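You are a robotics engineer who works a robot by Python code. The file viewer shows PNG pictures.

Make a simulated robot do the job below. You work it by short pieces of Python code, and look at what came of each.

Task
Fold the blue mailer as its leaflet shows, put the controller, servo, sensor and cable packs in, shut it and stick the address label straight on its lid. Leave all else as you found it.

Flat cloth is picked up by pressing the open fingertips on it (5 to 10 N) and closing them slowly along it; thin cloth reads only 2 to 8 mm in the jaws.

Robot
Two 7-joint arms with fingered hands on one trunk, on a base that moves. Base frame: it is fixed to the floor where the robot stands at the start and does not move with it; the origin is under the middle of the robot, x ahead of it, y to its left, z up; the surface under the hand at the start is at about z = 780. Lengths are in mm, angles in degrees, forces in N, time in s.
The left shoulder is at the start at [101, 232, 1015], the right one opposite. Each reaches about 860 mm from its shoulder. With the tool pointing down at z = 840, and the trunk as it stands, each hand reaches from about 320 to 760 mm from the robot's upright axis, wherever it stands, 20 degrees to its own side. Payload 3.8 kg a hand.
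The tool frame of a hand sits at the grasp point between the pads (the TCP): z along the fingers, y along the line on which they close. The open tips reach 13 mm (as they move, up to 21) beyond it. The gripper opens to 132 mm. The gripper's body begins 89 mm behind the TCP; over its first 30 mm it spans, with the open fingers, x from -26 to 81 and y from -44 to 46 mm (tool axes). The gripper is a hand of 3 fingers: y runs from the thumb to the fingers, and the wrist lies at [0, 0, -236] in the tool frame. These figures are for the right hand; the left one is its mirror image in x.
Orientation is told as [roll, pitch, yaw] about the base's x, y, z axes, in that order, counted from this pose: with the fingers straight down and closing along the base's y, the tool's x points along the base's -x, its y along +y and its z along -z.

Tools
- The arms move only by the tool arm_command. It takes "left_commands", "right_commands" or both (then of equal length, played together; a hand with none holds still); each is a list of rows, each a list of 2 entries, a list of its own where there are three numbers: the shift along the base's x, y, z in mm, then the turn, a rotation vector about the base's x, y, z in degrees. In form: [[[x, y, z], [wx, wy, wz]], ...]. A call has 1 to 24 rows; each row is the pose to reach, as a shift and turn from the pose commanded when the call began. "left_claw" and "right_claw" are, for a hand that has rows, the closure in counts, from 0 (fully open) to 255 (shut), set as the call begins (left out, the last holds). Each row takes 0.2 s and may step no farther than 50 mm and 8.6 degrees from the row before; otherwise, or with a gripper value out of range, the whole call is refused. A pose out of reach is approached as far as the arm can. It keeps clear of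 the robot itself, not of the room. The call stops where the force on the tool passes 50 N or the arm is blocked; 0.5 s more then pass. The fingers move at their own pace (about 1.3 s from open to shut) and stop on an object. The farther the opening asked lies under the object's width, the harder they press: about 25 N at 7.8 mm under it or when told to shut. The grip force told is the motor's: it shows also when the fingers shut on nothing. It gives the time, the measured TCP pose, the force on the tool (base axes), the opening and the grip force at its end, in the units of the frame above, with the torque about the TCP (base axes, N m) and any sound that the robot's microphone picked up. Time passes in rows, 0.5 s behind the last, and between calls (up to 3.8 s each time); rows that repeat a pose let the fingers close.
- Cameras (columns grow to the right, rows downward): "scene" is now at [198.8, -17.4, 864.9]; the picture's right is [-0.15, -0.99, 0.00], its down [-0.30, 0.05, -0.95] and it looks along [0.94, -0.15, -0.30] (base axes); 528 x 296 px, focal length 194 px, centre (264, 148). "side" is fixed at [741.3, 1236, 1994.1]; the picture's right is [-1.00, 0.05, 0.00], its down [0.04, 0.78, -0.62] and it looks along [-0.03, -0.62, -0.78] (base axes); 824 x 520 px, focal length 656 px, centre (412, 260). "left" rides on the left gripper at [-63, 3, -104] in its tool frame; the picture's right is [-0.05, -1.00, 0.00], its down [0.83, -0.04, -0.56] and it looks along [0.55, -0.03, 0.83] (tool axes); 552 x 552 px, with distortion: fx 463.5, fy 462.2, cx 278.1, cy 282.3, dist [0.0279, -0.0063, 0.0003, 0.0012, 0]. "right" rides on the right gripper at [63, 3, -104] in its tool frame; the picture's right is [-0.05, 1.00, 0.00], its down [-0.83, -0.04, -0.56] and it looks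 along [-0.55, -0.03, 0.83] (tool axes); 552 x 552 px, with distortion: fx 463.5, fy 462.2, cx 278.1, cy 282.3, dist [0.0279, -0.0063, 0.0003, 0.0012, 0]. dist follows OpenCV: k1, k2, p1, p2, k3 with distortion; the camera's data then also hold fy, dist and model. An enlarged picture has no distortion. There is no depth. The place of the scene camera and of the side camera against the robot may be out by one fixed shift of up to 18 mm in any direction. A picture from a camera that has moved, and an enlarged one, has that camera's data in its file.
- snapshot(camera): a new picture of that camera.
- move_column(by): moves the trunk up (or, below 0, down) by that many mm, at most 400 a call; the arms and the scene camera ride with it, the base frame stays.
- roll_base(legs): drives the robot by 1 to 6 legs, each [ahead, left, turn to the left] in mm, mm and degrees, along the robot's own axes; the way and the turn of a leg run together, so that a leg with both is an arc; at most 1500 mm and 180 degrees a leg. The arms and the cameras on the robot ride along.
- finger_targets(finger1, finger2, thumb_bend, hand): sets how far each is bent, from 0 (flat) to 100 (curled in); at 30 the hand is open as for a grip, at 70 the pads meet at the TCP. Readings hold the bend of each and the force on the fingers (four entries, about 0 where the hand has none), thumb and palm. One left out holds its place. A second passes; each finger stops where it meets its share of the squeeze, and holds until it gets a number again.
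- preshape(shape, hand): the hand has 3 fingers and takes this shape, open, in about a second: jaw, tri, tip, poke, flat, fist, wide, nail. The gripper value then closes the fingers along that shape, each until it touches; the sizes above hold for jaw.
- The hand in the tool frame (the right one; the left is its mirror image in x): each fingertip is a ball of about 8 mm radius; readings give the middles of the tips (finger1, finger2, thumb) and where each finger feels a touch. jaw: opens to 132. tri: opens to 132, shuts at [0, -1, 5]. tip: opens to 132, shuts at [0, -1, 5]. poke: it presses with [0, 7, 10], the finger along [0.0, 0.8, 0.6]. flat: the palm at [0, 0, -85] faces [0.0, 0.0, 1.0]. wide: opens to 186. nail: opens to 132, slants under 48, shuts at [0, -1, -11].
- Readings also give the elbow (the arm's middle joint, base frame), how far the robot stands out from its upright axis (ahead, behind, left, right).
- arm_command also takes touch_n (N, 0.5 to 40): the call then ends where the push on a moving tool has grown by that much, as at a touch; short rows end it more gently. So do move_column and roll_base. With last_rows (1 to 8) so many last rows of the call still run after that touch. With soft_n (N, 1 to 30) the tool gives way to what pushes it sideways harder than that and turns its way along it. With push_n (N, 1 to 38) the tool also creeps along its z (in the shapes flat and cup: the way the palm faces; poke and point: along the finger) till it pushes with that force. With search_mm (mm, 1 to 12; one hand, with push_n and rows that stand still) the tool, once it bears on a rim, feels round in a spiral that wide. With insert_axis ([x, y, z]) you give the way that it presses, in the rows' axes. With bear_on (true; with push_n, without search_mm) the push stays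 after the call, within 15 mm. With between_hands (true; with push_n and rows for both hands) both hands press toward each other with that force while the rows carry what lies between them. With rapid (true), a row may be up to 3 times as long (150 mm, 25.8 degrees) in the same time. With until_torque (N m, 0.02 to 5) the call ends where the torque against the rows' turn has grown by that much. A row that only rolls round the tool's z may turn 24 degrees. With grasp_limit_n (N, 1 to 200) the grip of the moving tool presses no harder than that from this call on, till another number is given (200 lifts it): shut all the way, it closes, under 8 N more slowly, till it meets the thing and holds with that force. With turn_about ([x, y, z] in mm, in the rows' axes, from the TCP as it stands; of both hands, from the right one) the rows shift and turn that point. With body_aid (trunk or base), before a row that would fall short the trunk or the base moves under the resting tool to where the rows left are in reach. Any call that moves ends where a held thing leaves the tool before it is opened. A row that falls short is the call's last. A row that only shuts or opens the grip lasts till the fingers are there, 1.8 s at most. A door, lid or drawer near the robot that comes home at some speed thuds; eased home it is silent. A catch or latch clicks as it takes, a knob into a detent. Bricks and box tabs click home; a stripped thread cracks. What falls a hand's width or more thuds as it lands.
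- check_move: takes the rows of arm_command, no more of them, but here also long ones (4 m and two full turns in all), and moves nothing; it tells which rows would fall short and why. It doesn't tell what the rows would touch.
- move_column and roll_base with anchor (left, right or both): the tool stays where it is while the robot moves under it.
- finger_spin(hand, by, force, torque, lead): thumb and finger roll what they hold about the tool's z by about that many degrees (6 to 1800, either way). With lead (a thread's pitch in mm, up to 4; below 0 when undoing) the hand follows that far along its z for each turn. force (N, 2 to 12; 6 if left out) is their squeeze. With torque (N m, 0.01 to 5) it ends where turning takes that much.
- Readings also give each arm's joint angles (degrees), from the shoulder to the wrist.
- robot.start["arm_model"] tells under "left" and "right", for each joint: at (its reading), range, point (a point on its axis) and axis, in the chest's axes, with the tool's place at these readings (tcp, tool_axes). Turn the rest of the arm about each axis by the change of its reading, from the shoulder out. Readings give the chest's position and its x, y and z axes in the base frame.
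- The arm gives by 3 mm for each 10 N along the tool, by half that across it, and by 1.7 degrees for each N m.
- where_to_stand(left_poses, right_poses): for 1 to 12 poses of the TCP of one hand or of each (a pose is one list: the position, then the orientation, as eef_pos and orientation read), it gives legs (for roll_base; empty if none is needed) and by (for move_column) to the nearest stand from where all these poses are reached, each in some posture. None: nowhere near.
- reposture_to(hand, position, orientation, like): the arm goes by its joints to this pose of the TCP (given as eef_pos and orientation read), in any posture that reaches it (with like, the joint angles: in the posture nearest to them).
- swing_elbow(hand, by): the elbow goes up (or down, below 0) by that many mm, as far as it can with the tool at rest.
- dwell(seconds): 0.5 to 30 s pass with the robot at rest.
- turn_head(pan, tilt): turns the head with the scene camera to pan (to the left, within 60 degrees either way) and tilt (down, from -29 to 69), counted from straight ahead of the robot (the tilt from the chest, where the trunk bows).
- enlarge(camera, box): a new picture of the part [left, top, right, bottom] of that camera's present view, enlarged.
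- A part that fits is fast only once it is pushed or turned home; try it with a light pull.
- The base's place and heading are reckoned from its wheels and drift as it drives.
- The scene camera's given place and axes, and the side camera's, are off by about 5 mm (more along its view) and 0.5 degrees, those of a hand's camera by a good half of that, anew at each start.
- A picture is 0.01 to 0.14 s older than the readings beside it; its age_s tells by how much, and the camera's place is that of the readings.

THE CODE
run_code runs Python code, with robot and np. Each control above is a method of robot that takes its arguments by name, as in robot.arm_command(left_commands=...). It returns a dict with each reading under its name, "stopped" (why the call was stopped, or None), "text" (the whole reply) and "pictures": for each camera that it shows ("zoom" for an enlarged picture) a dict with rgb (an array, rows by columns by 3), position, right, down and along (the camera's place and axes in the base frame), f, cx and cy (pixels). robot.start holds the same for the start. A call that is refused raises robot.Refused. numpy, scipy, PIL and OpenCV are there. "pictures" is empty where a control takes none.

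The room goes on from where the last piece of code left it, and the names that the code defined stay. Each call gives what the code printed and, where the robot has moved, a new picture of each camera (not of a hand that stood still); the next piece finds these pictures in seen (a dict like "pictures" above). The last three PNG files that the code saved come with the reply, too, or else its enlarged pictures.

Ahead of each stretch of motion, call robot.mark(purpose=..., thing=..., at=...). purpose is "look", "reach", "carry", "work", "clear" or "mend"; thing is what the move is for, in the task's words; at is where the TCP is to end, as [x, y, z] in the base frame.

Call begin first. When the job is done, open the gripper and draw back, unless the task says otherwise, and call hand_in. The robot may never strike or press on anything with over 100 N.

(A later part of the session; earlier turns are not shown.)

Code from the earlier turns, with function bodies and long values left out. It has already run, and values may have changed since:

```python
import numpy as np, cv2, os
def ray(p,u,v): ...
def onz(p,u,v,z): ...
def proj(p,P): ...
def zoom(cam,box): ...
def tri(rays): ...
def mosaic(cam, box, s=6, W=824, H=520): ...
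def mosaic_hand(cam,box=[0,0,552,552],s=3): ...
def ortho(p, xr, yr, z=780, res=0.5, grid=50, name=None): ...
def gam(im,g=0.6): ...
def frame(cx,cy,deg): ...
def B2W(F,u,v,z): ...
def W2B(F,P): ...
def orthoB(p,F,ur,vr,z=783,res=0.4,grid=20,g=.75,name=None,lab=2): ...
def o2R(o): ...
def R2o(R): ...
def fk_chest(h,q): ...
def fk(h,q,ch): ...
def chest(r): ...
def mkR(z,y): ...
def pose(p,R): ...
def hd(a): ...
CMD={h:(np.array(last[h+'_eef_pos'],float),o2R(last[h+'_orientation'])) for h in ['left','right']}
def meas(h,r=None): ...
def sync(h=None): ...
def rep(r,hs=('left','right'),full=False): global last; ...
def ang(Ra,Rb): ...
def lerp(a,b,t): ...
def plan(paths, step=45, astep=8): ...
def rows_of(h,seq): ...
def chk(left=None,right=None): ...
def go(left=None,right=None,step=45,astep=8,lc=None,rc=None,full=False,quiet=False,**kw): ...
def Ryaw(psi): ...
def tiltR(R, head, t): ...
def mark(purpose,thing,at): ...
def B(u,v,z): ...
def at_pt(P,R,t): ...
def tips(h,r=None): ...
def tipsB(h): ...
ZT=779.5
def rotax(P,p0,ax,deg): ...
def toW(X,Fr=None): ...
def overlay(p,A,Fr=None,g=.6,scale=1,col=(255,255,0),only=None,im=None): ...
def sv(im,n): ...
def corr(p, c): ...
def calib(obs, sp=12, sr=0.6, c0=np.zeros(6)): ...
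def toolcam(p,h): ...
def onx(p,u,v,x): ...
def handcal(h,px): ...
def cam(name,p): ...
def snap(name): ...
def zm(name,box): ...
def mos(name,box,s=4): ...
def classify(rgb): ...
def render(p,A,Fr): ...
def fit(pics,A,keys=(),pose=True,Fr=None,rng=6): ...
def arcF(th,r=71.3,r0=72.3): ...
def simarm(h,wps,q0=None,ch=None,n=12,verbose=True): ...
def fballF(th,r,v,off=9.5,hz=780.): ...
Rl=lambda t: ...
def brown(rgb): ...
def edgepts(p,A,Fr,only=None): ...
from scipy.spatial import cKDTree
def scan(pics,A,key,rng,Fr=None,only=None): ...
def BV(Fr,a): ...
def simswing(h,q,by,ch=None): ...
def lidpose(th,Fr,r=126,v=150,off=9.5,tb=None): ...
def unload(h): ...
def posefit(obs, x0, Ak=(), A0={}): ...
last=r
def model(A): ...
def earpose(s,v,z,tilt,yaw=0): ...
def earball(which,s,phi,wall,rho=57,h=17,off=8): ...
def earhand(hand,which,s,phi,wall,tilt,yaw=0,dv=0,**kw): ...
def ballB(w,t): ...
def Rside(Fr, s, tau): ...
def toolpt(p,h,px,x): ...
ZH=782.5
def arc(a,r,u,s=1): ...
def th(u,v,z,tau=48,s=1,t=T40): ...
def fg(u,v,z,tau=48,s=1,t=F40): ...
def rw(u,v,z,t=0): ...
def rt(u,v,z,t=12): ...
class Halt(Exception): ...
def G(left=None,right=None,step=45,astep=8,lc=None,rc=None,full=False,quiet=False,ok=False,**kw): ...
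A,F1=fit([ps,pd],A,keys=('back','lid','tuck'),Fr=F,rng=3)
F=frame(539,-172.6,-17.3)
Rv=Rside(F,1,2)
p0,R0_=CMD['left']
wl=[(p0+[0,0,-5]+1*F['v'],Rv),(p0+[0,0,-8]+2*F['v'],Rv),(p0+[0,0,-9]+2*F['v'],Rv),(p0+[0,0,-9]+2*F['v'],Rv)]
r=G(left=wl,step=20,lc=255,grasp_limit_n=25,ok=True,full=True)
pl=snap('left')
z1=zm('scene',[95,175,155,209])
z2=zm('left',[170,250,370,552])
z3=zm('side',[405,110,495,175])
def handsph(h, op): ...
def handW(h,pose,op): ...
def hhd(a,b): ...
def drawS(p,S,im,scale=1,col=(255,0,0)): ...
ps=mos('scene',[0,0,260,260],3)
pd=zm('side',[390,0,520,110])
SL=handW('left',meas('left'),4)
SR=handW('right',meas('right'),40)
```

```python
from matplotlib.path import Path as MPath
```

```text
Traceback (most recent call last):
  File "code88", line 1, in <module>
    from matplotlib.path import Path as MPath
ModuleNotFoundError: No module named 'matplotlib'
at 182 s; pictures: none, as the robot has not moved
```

```python
def cloud(A,Fr=None,skip=(),d=5):
    P=[]
    for k,X in model(A).items():
        if k.startswith('slot') or k in skip: continue
        c=X.mean(0)
        for a,b in zip(X,np.roll(X,-1,0)):
            n=int(max(np.linalg.norm(a-c),np.linalg.norm(b-c))/d)+1
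            for i in range(n+1):
                t=i/n; m=int(np.linalg.norm(b-a)*t/d)+1
                P.append(c+(a+(b-a)*np.linspace(0,1,m+1)[:,None]-c)*t)
    return cKDTree(toW(np.vstack(P),Fr))
def bd(S,T): return min((T.query(S[:,:3])[0]-S[:,3]-1.5).min(),(S[:,2]-S[:,3]-ZT).min())
pd=zm('side',[380,10,560,210]); ps=mos('scene',[40,20,440,280],3)
A.update(sL=90,iL=180,front=88)
A,F=fit([ps,pd],A,keys=('back','lid','tuck'),Fr=frame(539,-175.5,-17.3),rng=2)
print(tipsB('left'))
A2=dict(A,back=83,lid=0,tuck=0); Tb=cloud(A2,F,skip=('sL','iL','feL','beL'))
res=[]
pL,RL_=meas('left')
for tl in (0,20):
  SL=handW('left',(pL,tiltR(RL_,F['deg']+90,tl)),4)
  for psi in (73,100,45,15,-18,-50):
    for H in (-70,-90,-110,-130,-150):
      for t in (30,40,50,60,70):
        R=tiltR(Ryaw(psi),F['deg']+H,t)
        S0=handW('right',(np.zeros(3),R),0); tipi=[0,15,30]; j=tipi[int(np.argmin(S0[tipi,2]))]
        for u in(-62,-50,45,58):
            p=B(u,115.5,ZH+77+8)-S0[j,:3]; S=S0+np.r_[p,0]
            res.append((min(hhd(S,SL),bd(S,Tb)),tl,psi,H,t,u,j,hhd(S,SL),bd(S,Tb)))
res.sort(reverse=True)
for tl in (0,20):
    for r_ in [r_ for r_ in res if r_[1]==tl][:10]: print(np.round(r_,1))
```

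```text
F [ 536.5 -178.5] -17.63 {'back': np.float64(90.4), 'lid': np.float64(4.4), 'tuck': np.float64(2.8)}
[[-18.3 109.9 817.8]
 [  6.3 110.  816.9]
 [ -5.9 129.6 819.2]]
[   3.5    0.   -50.  -110.    70.    58.    30.     3.5    6.1]
[   2.9    0.    45.  -130.    60.   -62.     0.     2.9    2.9]
[   2.8    0.    15.  -150.    70.   -62.     0.     5.6    2.8]
[   2.5    0.    15.  -150.    70.   -50.     0.     2.5    5. ]
[   2.5    0.    15.  -150.    60.   -62.     0.     2.5    4.7]
[   2.1    0.    45.  -150.    50.   -62.     0.     7.8    2.1]
[   1.     0.   -50.  -110.    60.    58.    30.     1.     4.5]
[   0.6    0.    45.  -150.    40.   -62.     0.     0.6    4.3]
[   0.4    0.    45.  -130.    70.   -62.     0.     6.2    0.4]
[   0.     0.    45.  -150.    60.   -50.     0.     1.2    0. ]
[   8.6   20.   -50.  -130.    60.    58.    30.     8.6    9.2]
[  7.9  20.   15.  -70.   70.  -62.   30.    7.9  11.3]
[   7.6   20.   -50.  -130.    70.    58.    30.     7.6   11. ]
[  7.2  20.   15.  -90.   70.  -62.   30.   11.9   7.2]
[   7.2   20.   -50.  -130.    50.    58.    30.     7.2    7.3]
[  7.1  20.  -18.  -90.   50.  -62.   30.    8.8   7.1]
[  7.1  20.   15.  -70.   60.  -62.   30.    7.1  11.3]
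[   6.9   20.    15.  -130.    60.   -62.     0.     6.9    7.7]
[  6.8  20.   15.  -90.   60.  -62.   30.   11.3   6.8]
[  6.3  20.   15.  -90.   50.  -62.   30.   10.3   6.3]
at 182 s; pictures: 787_zoom.png, 788_zoom.png, 789_zoom.png
```

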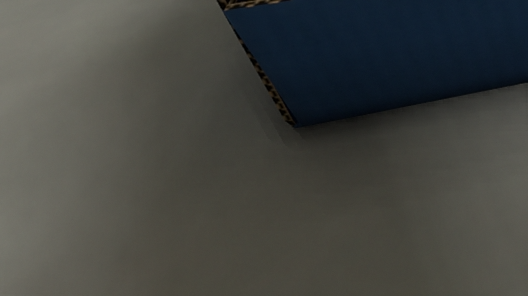

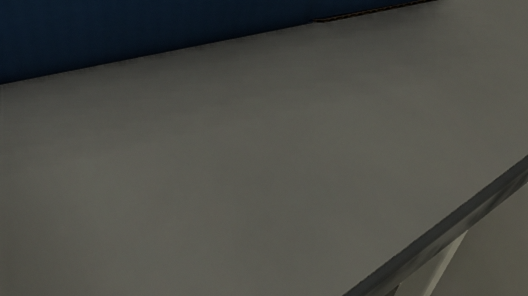

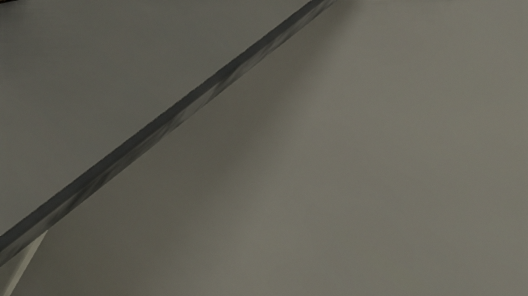

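```python
Ltil=(pL+20*F['u']+[0,0,8]+1*F['v'],tiltR(RL_,F['deg']+90,24))
SL=handW('left',Ltil,4); print('L box',bd(SL,Tb)); simarm('left',[Ltil])
res=[]; Rc=CMD['right'][1]
for psi in (73,55,35,15,0,-18):
    for H in (-80,-90,-105,-120,-135,-150):
      for t in (35,45,55,65):
        R=tiltR(Ryaw(psi),F['deg']+H,t)
        S0=handW('right',(np.zeros(3),R),0); tipi=[0,15,30]; j=tipi[int(np.argmin(S0[tipi,2]))]
        dl=S0[j+4,:3]-S0[j,:3]; dl/=np.linalg.norm(dl)
        for u in(-55,-45):
            p=B(u,118,ZH+77+8)-S0[j,:3]; S=S0+np.r_[p,0]
            res.append((min(hhd(S,SL),bd(S,Tb)+5),psi,H,t,u,j,hhd(S,SL),bd(S,Tb),np.degrees(np.arcsin(dl[2])),dl@F['v'],ang(R,Rc)))
res.sort(reverse=True)
np.set_printoptions(suppress=True,linewidth=150)
for r_ in res[:22]: print(np.round(r_,1))
```

```text
L box 27.54027728216937
left err 0.0 0.0 q [ 80.  64. -77. 106. -88.  51. 152.] elbow [ 562.  316. 1122.] wrist [ 616.   33. 1040.]
[  21.2    0.  -105.    65.   -45.    30.    23.6   16.2  -11.2   -1.    98.4]
[ 21.2   0.  -90.   65.  -45.   30.   21.2  19.  -15.2  -0.9 100.3]
[ 21.1   0.  -80.   65.  -55.   30.   26.6  16.1 -16.6  -0.9 101.4]
[ 20.7   0.  -90.   55.  -45.   30.   20.7  18.7  -5.4  -1.   94.3]
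[ 19.6   0.  -80.   55.  -55.   30.   19.6  15.3  -6.6  -1.   95.2]
[  19.   -18.  -105.    55.   -45.    30.    19.    17.3   -5.9   -1.   107.2]
[  18.7  -18.  -105.    65.   -45.    30.    19.5   13.7  -15.7   -1.   112. ]
[ 18.7   0.  -90.   65.  -55.   30.   27.1  13.7 -15.2  -0.9 100.3]
[  18.6    0.  -120.    65.   -45.    30.    22.5   13.6   -5.3   -1.    96.2]
[  18.5    0.  -135.    55.   -55.     0.    19.4   13.5   42.7    0.1   88.5]
[ 18.3   0.  -90.   55.  -55.   30.   19.9  13.3  -5.4  -1.   94.3]
[  18.3    0.  -105.    55.   -45.    30.    18.3   16.4   -1.9   -1.    92.5]
[ 17.2   0.  -80.   55.  -45.   30.   17.2  20.7  -6.6  -1.   95.2]
[ 17.1 -18.  -90.   55.  -55.   30.   21.8  12.1  -6.9  -1.  108.6]
[ 16.7   0.  -80.   65.  -45.   30.   16.7  21.5 -16.6  -0.9 101.4]
[  16.7    0.  -135.    65.   -55.     0.    22.9   11.7   36.4    0.    93.9]
[  16.7   15.  -120.    65.   -55.     0.    16.7   11.9   36.4   -0.2   85.5]
[ 16.5  15.  -90.   65.  -45.   30.   16.5  14.  -11.2  -0.9  90.1]
[  16.3   15.  -105.    55.   -45.    30.    19.3   11.3    3.4   -1.    81.1]
[ 16.3  15.  -80.   65.  -55.   30.   23.2  11.3 -14.1  -0.9  91.4]
[ 16.3 -18.  -90.   65.  -55.   30.   22.3  11.3 -16.9  -1.  113.6]
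[ 15.8  15.  -90.   55.  -45.   30.   15.8  13.8  -1.9  -0.9  83.2]
at 182 s; pictures: none, as the robot has not moved
```

```python
Ltil=(pL+[0,0,1],tiltR(RL_,F['deg']+90,22))
SL=handW('left',Ltil,4); Tw=cloud(A2,F,skip=[k for k in model(A2) if k not in('sL','iL')])
print('L prox to wall',(Tw.query(SL[10:15,:3])[0]-SL[10:15,3]-1.5).round(1), 'L thumb',(Tw.query(SL[30:45,:3])[0]-SL[30:45,3]-1.5).round(1))
TB0=np.array([0,-8,4.5])
for psi,H,t,u in((10,-100,50,-55),(0,-90,55,-58),(10,-95,58,-58),(5,-85,58,-58),(10,-105,60,-58)):
    R=tiltR(Ryaw(psi),F['deg']+H,t); P=at_pt(B(u,124,ZH+77+9),R,TB0); S=handW('right',P,0)
    dl=S[34,:3]-S[30,:3]; print(psi,H,t,u,round(hhd(S,SL),1),round(bd(S,Tb),1),round(np.degrees(np.arcsin(dl[2]/np.linalg.norm(dl))),1),W2B(F,S[34,:3]).round())
Rp=tiltR(Ryaw(5),F['deg']-90,55); Pp=at_pt(B(-58,124,ZH+77+9),Rp,TB0)
c=CMD['right']
path=[(c[0]+25*F['u']+[0,0,12],c[1]),(c[0]+25*F['u']+[0,0,34],c[1]),(B(10,-35,1060),lerp(c,Pp,.2)[1]),(B(-45,10,940),lerp(c,Pp,.75)[1]),(Pp[0]-45*F['v']+[0,0,16],Rp),(Pp[0]+[0,0,8],Rp),Pp]
simarm('right',path); chk(right=path)
A3=dict(A2,back=88); Tb2=cloud(A3,F)
for p in plan({'right':path})['right']: S=handW('right',p,10); print(W2B(F,p[0]).round(),round(hhd(S,SL)),round(bd(S,Tb2)),end=' ; ')
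```

```text
L prox to wall [ 6.8 11.1 20.1 30.3 41. ] L thumb [-2.7  1.1  4.9  8.8 12.7 12.7 19.2 25.8 32.3 38.8 38.8 41.2 43.7 48.3 55. ]
10 -100 50 -55 4.1 12.1 4.2 [-50. 105. 870.]
0 -90 55 -58 11.2 15.4 -5.4 [-54. 105. 867.]
10 -95 58 -58 8.6 11.9 -4.7 [-53. 105. 867.]
5 -85 58 -58 8.4 15.1 -8.3 [-52. 106. 866.]
10 -105 60 -58 10.4 10.7 -3.0 [-54. 105. 867.]
right err 0.0 0.0 q [ 107.   37.  -58.   83.   83. -102. -120.] elbow [ 328. -393. 1207.] wrist [ 546. -210. 1297.]
right err 0.0 0.0 q [ 109.   37.  -57.   82.   84. -103. -121.] elbow [ 329. -389. 1219.] wrist [ 546. -210. 1319.]
right err 0.0 0.0 q [ 100.   44.  -51.   94.   93. -101. -102.] elbow [ 300. -433. 1183.] wrist [ 506. -246. 1293.]
right err 0.0 0.0 q [ 70.  47. -44. 107.  97. -73. -74.] elbow [ 226. -471. 1045.] wrist [ 464. -306. 1119.]
right err 0.0 0.0 q [ 58.  40. -46. 108.  89. -57. -60.] elbow [ 206. -442.  975.] wrist [ 444. -269. 1029.]
right err 0.0 0.0 q [ 61.  34. -49. 105.  84. -55. -56.] elbow [ 232. -415.  968.] wrist [ 457. -226. 1021.]
right err 0.0 0.0 q [ 60.  33. -50. 105.  84. -54. -57.] elbow [ 230. -414.  964.] wrist [ 457. -226. 1013.]
chk: every row is in reach
[  68.  -27. 1066.] 175 -9 ; [  68.  -27. 1088.] 187 6 ; [  49.  -29. 1079.] 179 13 ; [  29.  -32. 1069.] 174 22 ; [  10.  -35. 1060.] 170 32 ; [   2.  -29. 1043.] 157 32 ; [  -6.  -22. 1026.] 144 39 ; [ -14.  -16. 1009.] 132 47 ; [-21.  -9. 991.] 120 55 ; [-29.  -3. 974.] 110 64 ; [-37.   4. 957.] 99 71 ; [-45.  10. 940.] 87 74 ; [-50.  33. 924.] 63 57 ; [-56.  56. 909.] 40 40 ; [-61.  80. 893.] 24 24 ; [-61. 102. 889.] 15 14 ; [-61. 125. 885.] 6 4 ; [-61. 125. 877.] 8 -4 ;
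at 182 s; pictures: scene, side
```

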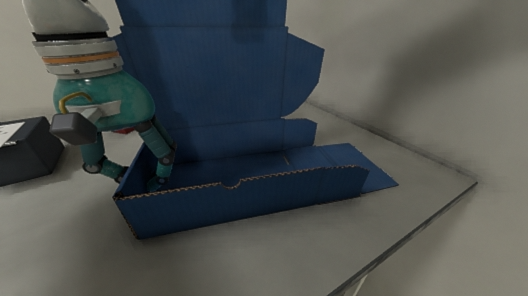

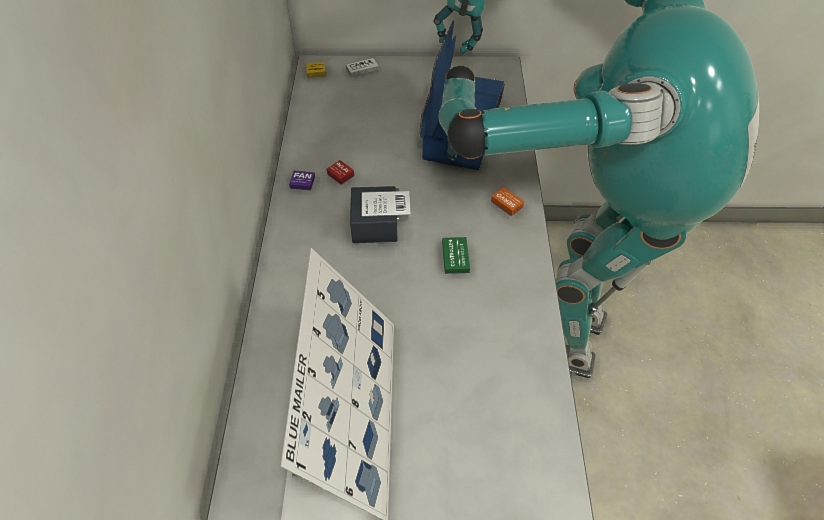

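```python
Lt=(pL+[0,-1,-2.5],tiltR(CMD['left'][1],F['deg']+90,22))
mark('mend','mailer left side wall',Lt[0])
G(left=[(pL+[0,-1,-2.5],None),Lt],lc=255,grasp_limit_n=6,astep=6,quiet=True)
print(tipsB('left'))
Rp=tiltR(Ryaw(0),F['deg']-90,52); Pp=at_pt(B(-59,124,ZH+77+9),Rp,TB0); c=CMD['right']
path=[(c[0]+22*F['u']+[0,0,12],c[1]),(c[0]+25*F['u']+[0,0,36],c[1])]
mark('clear','mailer tuck flap',path[-1][0])
G(right=path,step=26,quiet=True)
path=[(B(15,-35,1068),lerp(c,Pp,.2)[1]),(B(-48,15,940),lerp(c,Pp,.8)[1]),(Pp[0]-45*F['v']+[0,0,14],Rp),(Pp[0]+[0,0,9],Rp)]
mark('reach','mailer left side wall',path[-1][0])
G(right=path,rc=255,grasp_limit_n=25,step=[45,45,40,23],full=True)
print(tipsB('right'))
ps=mos('scene',[60,80,300,260],4); pd=zm('side',[405,80,525,175])
sv(gam(ps['rgb'],.5),'a.png'); sv(gam(pd['rgb'],.5),'b.png')
```

```text
left joints allow a turn about the tool's z of: [330.0, -10.0]
L p [567.6, -60.9, 821.0] o [23.7, 0.5, 162.9] F [0.4, -0.5, 0.4] M [0.07, -0.06, -0.02] open 10.9 ff [2.8, 2.3, 0.0, 0.0, 5.6, 0.0] d [-0.3  1.8  3.8]
[[-17.5 108.8 821.7]
 [  5.8 107.9 821.4]
 [ -5.9 130.6 812.9]]
right joints allow a turn about the tool's z of: [290.0, -50.0]
R p [592.8, -225.4, 1089.0] o [-11.9, 0.1, 73.2] F [0.5, 0.5, -0.8] M [0.02, -0.04, -0.02] open 40.0 ff [0.0, 0.0, 0.0, 0.0, 0.1, 0.0] d [-0.4 -1.  -1.1]
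STOPPED: stopped in row 12 (right hand): the force on the tool passed its limit at 53 N (the readings are from after the stop); the commanded pose is now the measured one
right joints allow a turn about the tool's z of: [240.0, -100.0] | stops so far: 1, the hardest at 53 N | stopped in row 12 (right hand): the force on the tool passed its limit at 53 N (the readings are from after the stop); the commanded pose is now the measured one
L p [576.8, -55.8, 818.2] o [23.4, 1.6, 163.2] F [3.8, 0.2, 0.0] M [-0.01, -0.08, -0.07] open 11.4 ff [0.1, 4.0, 0.1, 0.0, 6.3, 0.1] d [8.9 6.9 1. ]
   tips [[-11.3, 9.5, 3.5], [12.0, 16.9, 6.8], [0.2, -13.0, 3.3]] bend [70.0, 64.0, 67.0] q [80.8, 65.6, -78.9, 110.1, -92.8, 50.9, 157.4] elbow [560.9, 317.9, 1127.6]
R p [491.6, -140.1, 955.7] o [36.2, -21.7, 11.1] F [-2.9, 2.7, 8.2] M [-0.35, -0.11, 0.47] open 14.2 ff [16.4, 19.1, 0.0, 0.1, 35.4, 0.7] d [0. 0. 0.]
   tips [[12.6, 6.3, 5.4], [-12.1, 21.3, 10.5], [-0.3, -4.8, -7.2]] bend [70.0, 61.0, 64.0] q [73.0, 49.7, -47.1, 111.2, 97.0, -68.2, -64.0] elbow [226.2, -479.2, 1063.5]
Traceback (most recent call last):
  File "code92", line 11, in <module>
    G(right=path,rc=255,grasp_limit_n=25,step=[45,45,40,23],full=True)
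    ~^^^^^^^^^^^^^^^^^^^^^^^^^^^^^^^^^^^^^^^^^^^^^^^^^^^^^^^^^^^^^^^^^
  File "code82", line 17, in G
    raise Halt(r['stopped'])
Halt: stopped in row 12 (right hand): the force on the tool passed its limit at 53 N (the readings are from after the stop); the commanded pose is now the measured one
at 187 s; hardest force stop 53 N; pictures: scene, right, left, side
```

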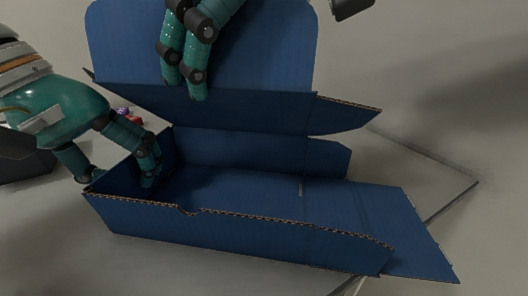

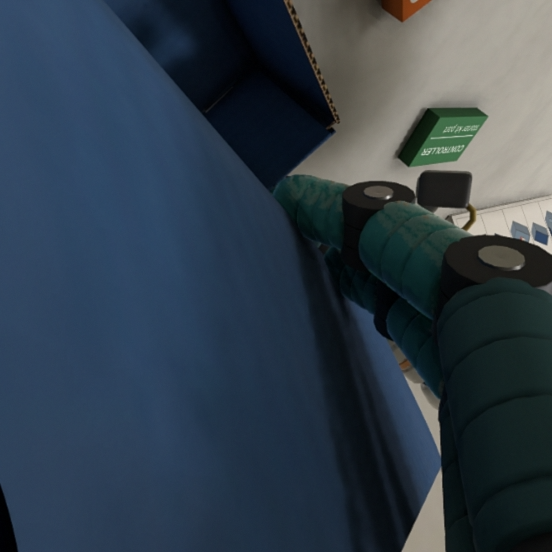

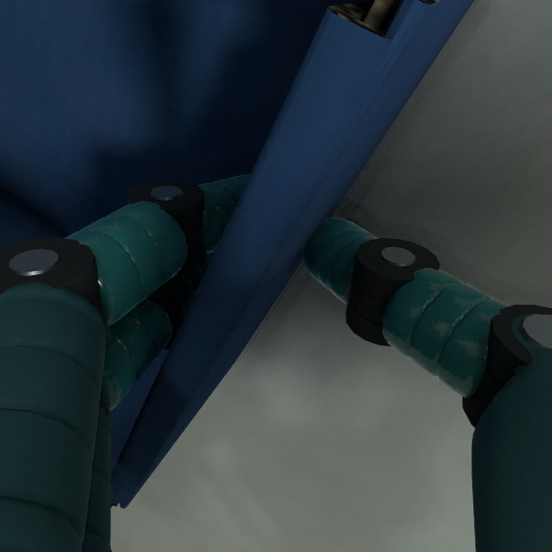

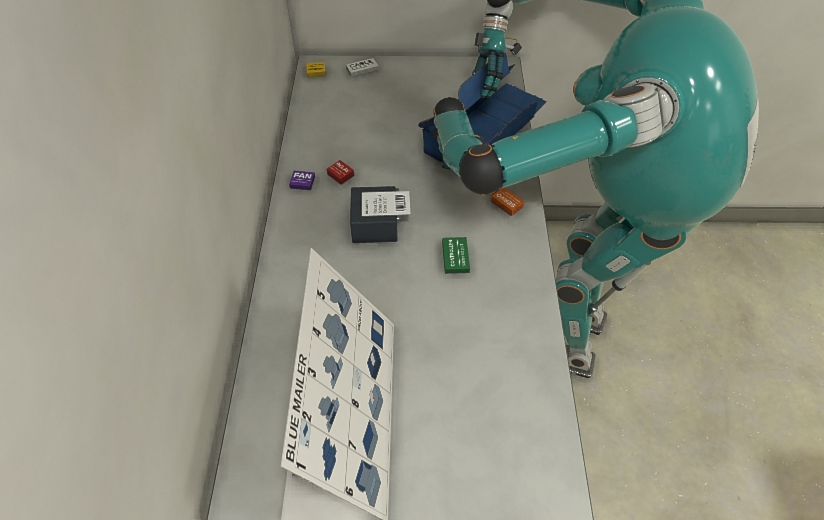

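```python
ps=mos('scene',[0,0,528,296],3); pd=zm('side',[400,20,580,190]); pl=snap('left'); pr=snap('right')
sv(gam(ps['rgb'],.5),'a.png'); sv(cv2.resize(gam(pd['rgb'],.5),None,fx=1.5,fy=1.5,interpolation=cv2.INTER_CUBIC),'b.png'); sv(np.hstack([gam(pl['rgb'],.5),gam(pr['rgb'],.5)]),'c.png')
print(last['text'])
```

```text
t: 186.9
left_eef_pos: [576.8, -55.8, 818.2]
left_orientation: [23.4, 1.6, 163.2]
left_wrist_force: [3.8, 0.2, 0.0]
left_moment: [-0.01, -0.08, -0.07]
left_opening: 11.4
left_finger_force: 6.4
left_shape: jaw
left_bend: [70.0, 64.0, 67.0]
left_finger forces: [0.1, 4.0, 0.1, 0.0, 6.3, 0.1]
left_fingertips: [[-11.3, 9.5, 3.5], [12.0, 16.9, 6.8], [0.2, -13.0, 3.3]]
left_touch: [-, [14.1, 12.0, 3.7], [-3.5, -8.7, 6.2]]
left_joint angles: [80.8, 65.6, -78.9, 110.1, -92.8, 50.9, 157.4]
left_elbow: [560.9, 317.9, 1127.6]
right_eef_pos: [491.6, -140.1, 955.7]
right_orientation: [36.2, -21.7, 11.1]
right_wrist_force: [-2.9, 2.7, 8.2]
right_moment: [-0.35, -0.11, 0.47]
right_opening: 14.2
right_finger_force: 25.1
right_shape: jaw
right_bend: [70.0, 61.0, 64.0]
right_finger forces: [16.4, 19.1, 0.0, 0.1, 35.4, 0.7]
right_fingertips: [[12.6, 6.3, 5.4], [-12.1, 21.3, 10.5], [-0.3, -4.8, -7.2]]
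right_touch: [[7.9, 4.4, 3.4], [-13.9, 15.9, 10.4], [4.6, -2.9, 1.7]]
right_joint angles: [73.0, 49.7, -47.1, 111.2, 97.0, -68.2, -64.0]
right_elbow: [226.2, -479.2, 1063.5]
right joints allow a turn about the tool's z of: [240.0, -100.0]
trunk travel left (down, up): [-448.0, 34.0]
robot x, y, heading: [108.5, 21.6, -24.5]
stands out: [494.0, 280.0, 530.0, 477.0]
chest position: [118.7, 15.1, 1151.3]
chest axes: [[0.8753, -0.3979, -0.2748], [0.4139, 0.9103, 0.0], [0.2502, -0.1137, 0.9615]]
head pan, tilt: [-8.0, 32.1]
stops so far: 1, the hardest at 53 N
stopped in row 12 (right hand): the force on the tool passed its limit at 53 N (the readings are from after the stop); the commanded pose is now the measured one
at 187 s; pictures: a.png, b.png, c.png
```

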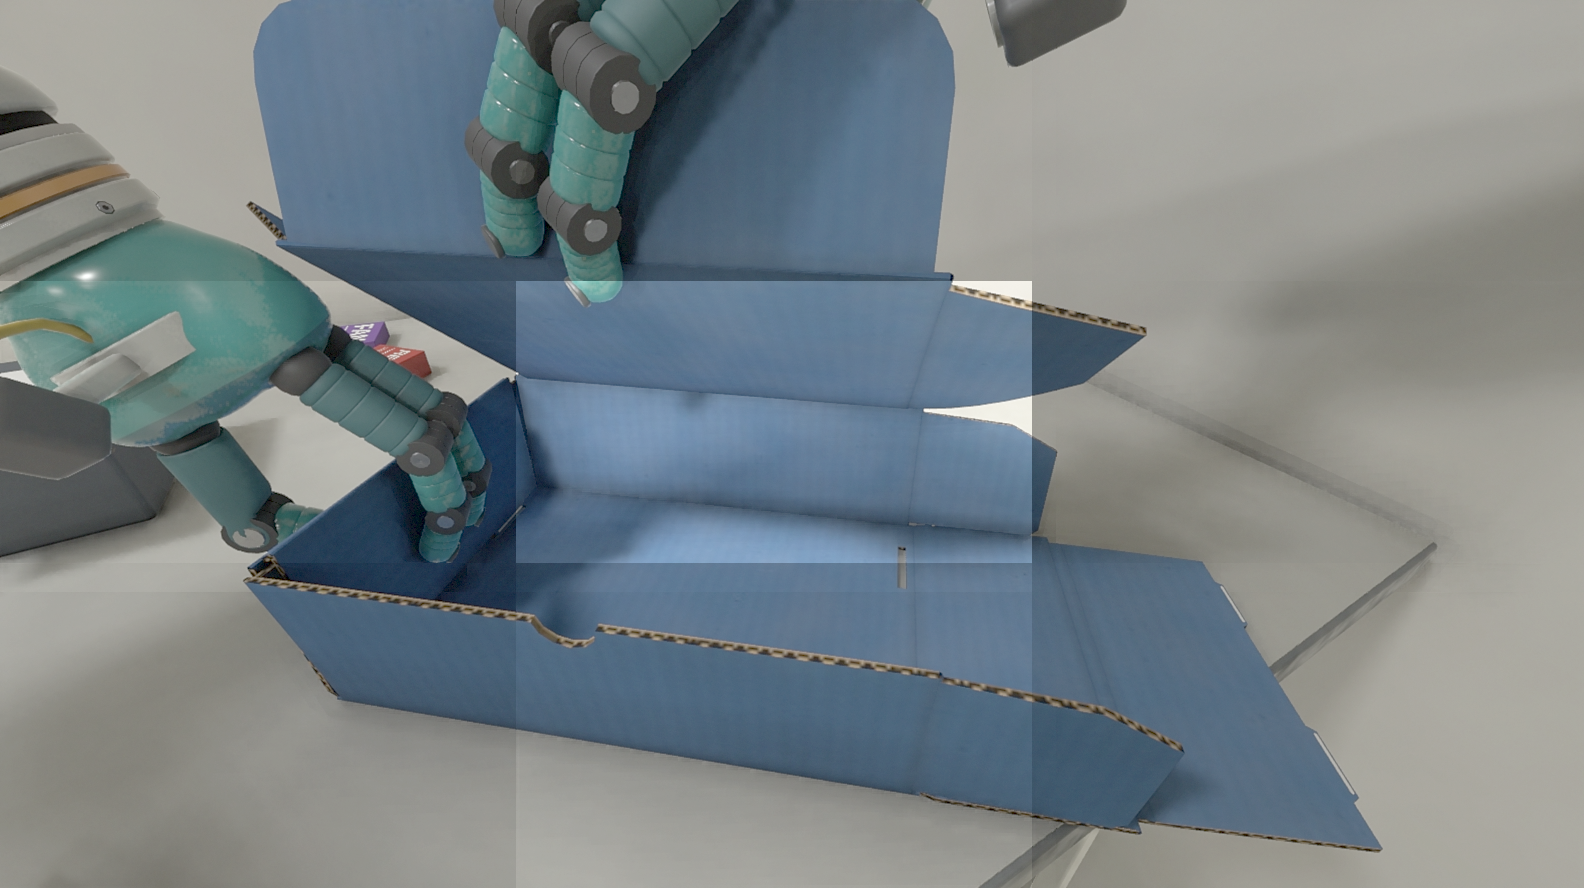

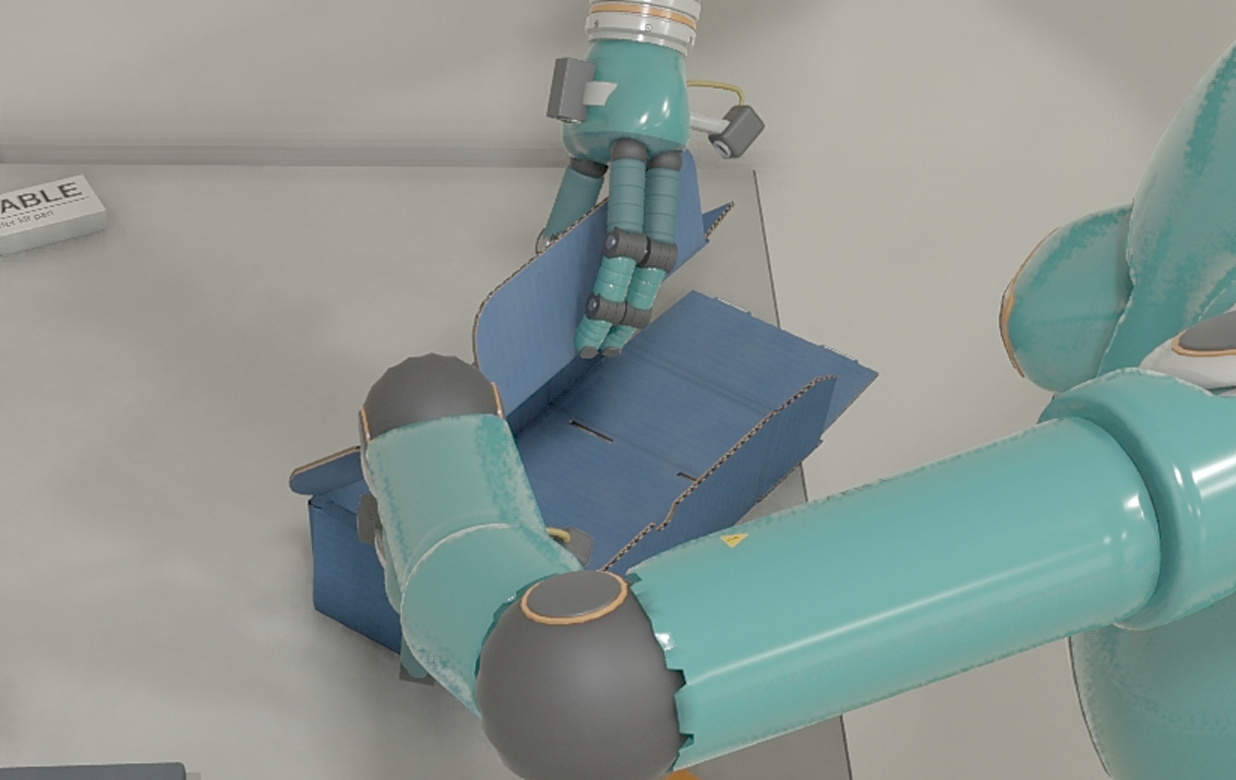

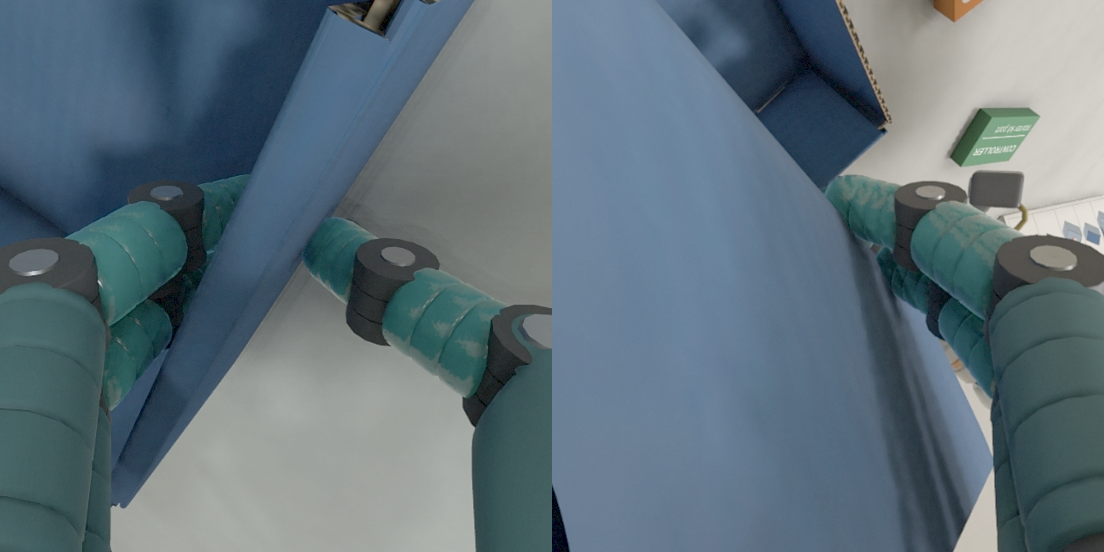

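```python
obs=[(ps,'base',0,(342,700)),(ps,'sR',0,(920,795)),(ps,'front',1,(247,580)),(ps,'front',5,(940,675)),(ps,'back',3,(912,525)),(ps,'iR',1,(1381,850)),(ps,'iR',2,(1203,562)),(ps,'lid',1,(278,243)),(ps,'lid',2,(951,275)),(ps,'back',2,(923,409)),
(pd,'iR',1,(877/1.5,374/1.5)),(pd,'iR',2,(695/1.5,291/1.5)),(pd,'sL',3,(316/1.5,607/1.5)),(pd,'lid',2,(707/1.5,241/1.5))]
x,W_=posefit(obs,[500,-150,-42,0,0,0,88,90,45],Ak=('front','back','lid'),A0={'sL':90,'iL':180})
F=frame(*x[:3]); A.update(front=x[6],back=x[7],lid=x[8],tuck=-48)
A,F=fit([ps,pd],A,keys=('back','lid','tuck'),Fr=F,rng=2)
sv(overlay(ps,A,F),'a.png'); sv(overlay(pd,A,F,scale=1.5),'b.png'); sv(cv2.resize(gam(zm('scene',[130,150,200,205])['rgb'],.45),None,fx=2,fy=2,interpolation=cv2.INTER_CUBIC),'c.png')
print(tipsB('left'),tipsB('right')); print(model(A)['tuck'].round())
```

```text
[ 504.6 -154.3  -40.5    0.6   -0.2    0.9   86.1   85.1   53. ] [ 0.8 -0.7 -0.   2.1 -0.6 -0.4 -0.1 -0.4 -1.6 -0.3  0.5  2.1 -0.7  1.6  0.3  1.9 -1.3 -0.   0.3 -0.3 -0.4 -1.6 -3.9 -1.5 -0.8 -0.4  1.4 -3.3]
F [ 505.1 -156.1] -40.29 {'back': np.float64(83.1), 'lid': np.float64(55.0), 'tuck': np.float64(-55.8)}
[[-16.5 109.1 818.4]
 [  8.1 110.9 819. ]
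 [-14.  132.8 810. ]] [[-34.3  -0.4 950.4]
 [-32.9  25.6 964. ]
 [-14.8  -2.3 958.6]]
[[ -24.  104.  955.]
 [ -18.  104. 1001.]
 [ -16.   97. 1016.]
 [ -15.   82. 1022.]
 [ -15.  -82. 1022.]
 [ -16.  -97. 1016.]
 [ -18. -104. 1001.]
 [ -24. -104.  955.]]
at 187 s; pictures: a.png, b.png, c.png
```

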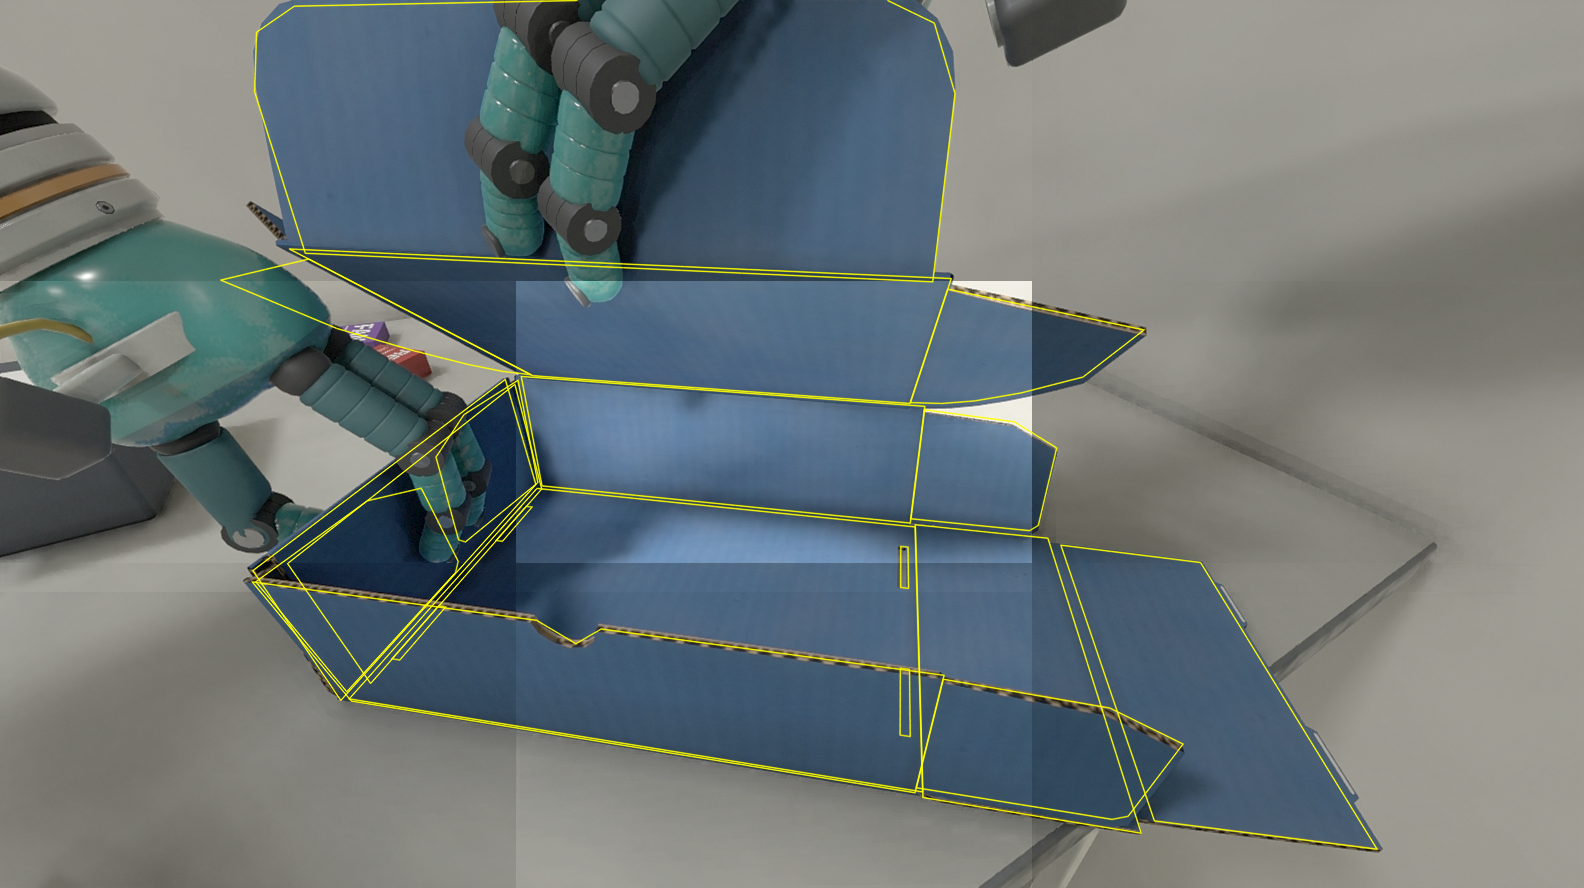

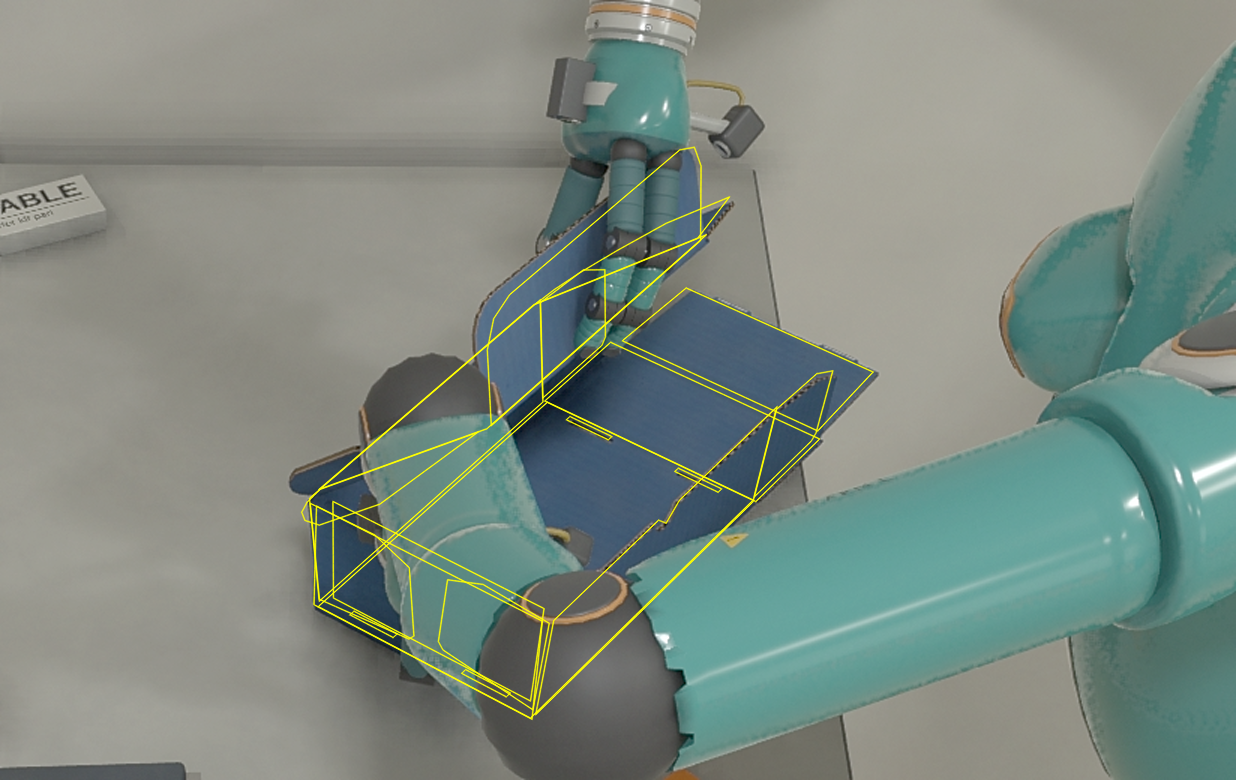

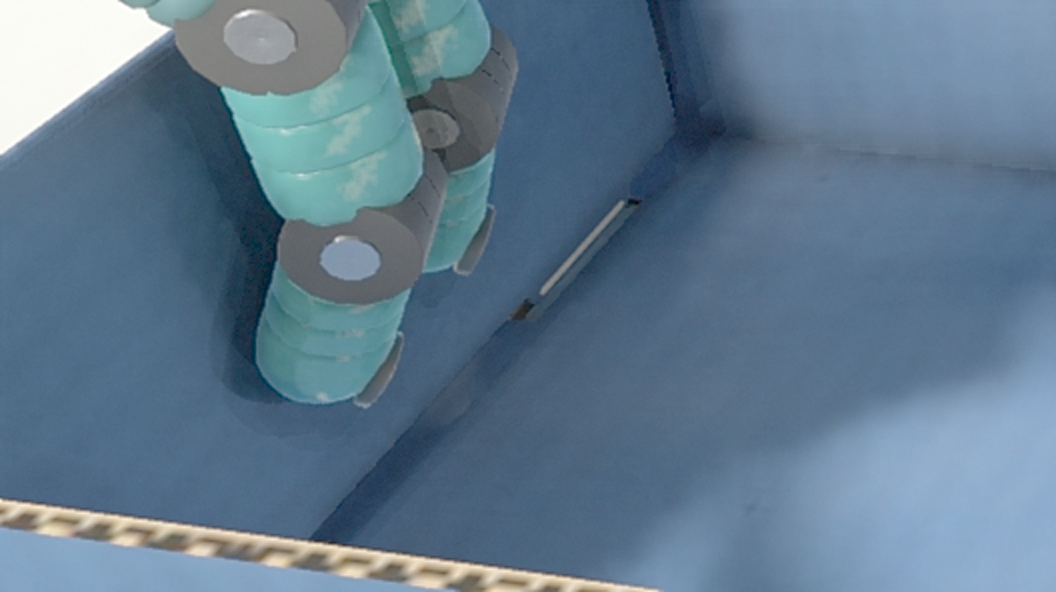

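```python
unload('right'); sync('right'); c=CMD['right']
S=handW('right',(np.zeros(3),c[1]),55); print('lowest',(S[:,2]-S[:,3]).min().round(), np.array([[q@F['u'],q@F['v'],q[2]] for q in S[[0,15,30,34,39],:3]]).round())
path=[(B(-21,5,963),None),(B(-10,4,990),None),(B(8,2,1045),None),(B(14,0,1112),None)]
simarm('right',path)
mark('mend','mailer tuck flap',path[-1][0])
G(right=path,rc=148,step=[4,15,30,34],ok=True,full=True)
ps=mos('scene',[0,0,528,296],3); pd=zm('side',[380,0,580,190])
sv(gam(ps['rgb'],.5),'a.png'); sv(cv2.resize(gam(pd['rgb'],.5),None,fx=1.5,fy=1.5,interpolation=cv2.INTER_CUBIC),'b.png')
```

```text
lowest -31.0 [[-35.   6.  12.]
 [-22.  23.  21.]
 [ 26.  -9. -23.]
 [ 40. -24. -15.]
 [ 55. -45.   3.]]
right err 0.0 0.0 q [ 74.  50. -47. 111.  97. -69. -63.] elbow [ 231. -479. 1067.] wrist [ 450. -290. 1140.]
right err 0.0 0.0 q [ 77.  50. -45. 109. 100. -71. -63.] elbow [ 237. -480. 1082.] wrist [ 458. -297. 1167.]
right err 0.0 0.0 q [ 83.  51. -42. 105. 106. -76. -64.] elbow [ 249. -478. 1112.] wrist [ 470. -311. 1222.]
right err 0.0 0.0 q [ 90.  51. -39. 100. 111. -81. -62.] elbow [ 261. -473. 1149.] wrist [ 474. -316. 1289.]
right joints allow a turn about the tool's z of: [270.0, -110.0] | stops so far: 1, the hardest at 53 N
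L p [574.6, -54.5, 819.9] o [23.2, 1.3, 163.1] F [-0.8, 0.1, 0.7] M [0.04, -0.04, -0.06] open 11.2 ff [1.0, 2.9, 0.1, 0.0, 3.9, 0.0] d [6.7 8.2 2.7]
   tips [[-11.3, 9.5, 3.5], [12.5, 14.2, 5.0], [-0.1, -13.0, 4.1]] bend [69.0, 67.0, 67.0] q [80.8, 65.3, -79.1, 110.0, -92.8, 51.2, 157.8] elbow [564.1, 316.4, 1126.0]
R p [518.1, -167.2, 1110.8] o [37.3, -21.0, 9.7] F [-0.3, -0.7, -0.1] M [-0.01, 0.0, -0.02] open 55.8 ff [0.0, 0.1, 0.0, 0.0, 0.1, 0.0] d [ 2.3 -2.1 -1.2]
   tips [[11.8, 36.0, 4.6], [-11.5, 36.2, 4.9], [0.0, -37.7, 4.5]] bend [53.0, 53.0, 53.0] q [88.9, 49.9, -38.3, 99.4, 110.5, -82.1, -60.8] elbow [262.2, -473.4, 1142.8]
at 189 s; pictures: scene, right, side, a.png, b.png
```

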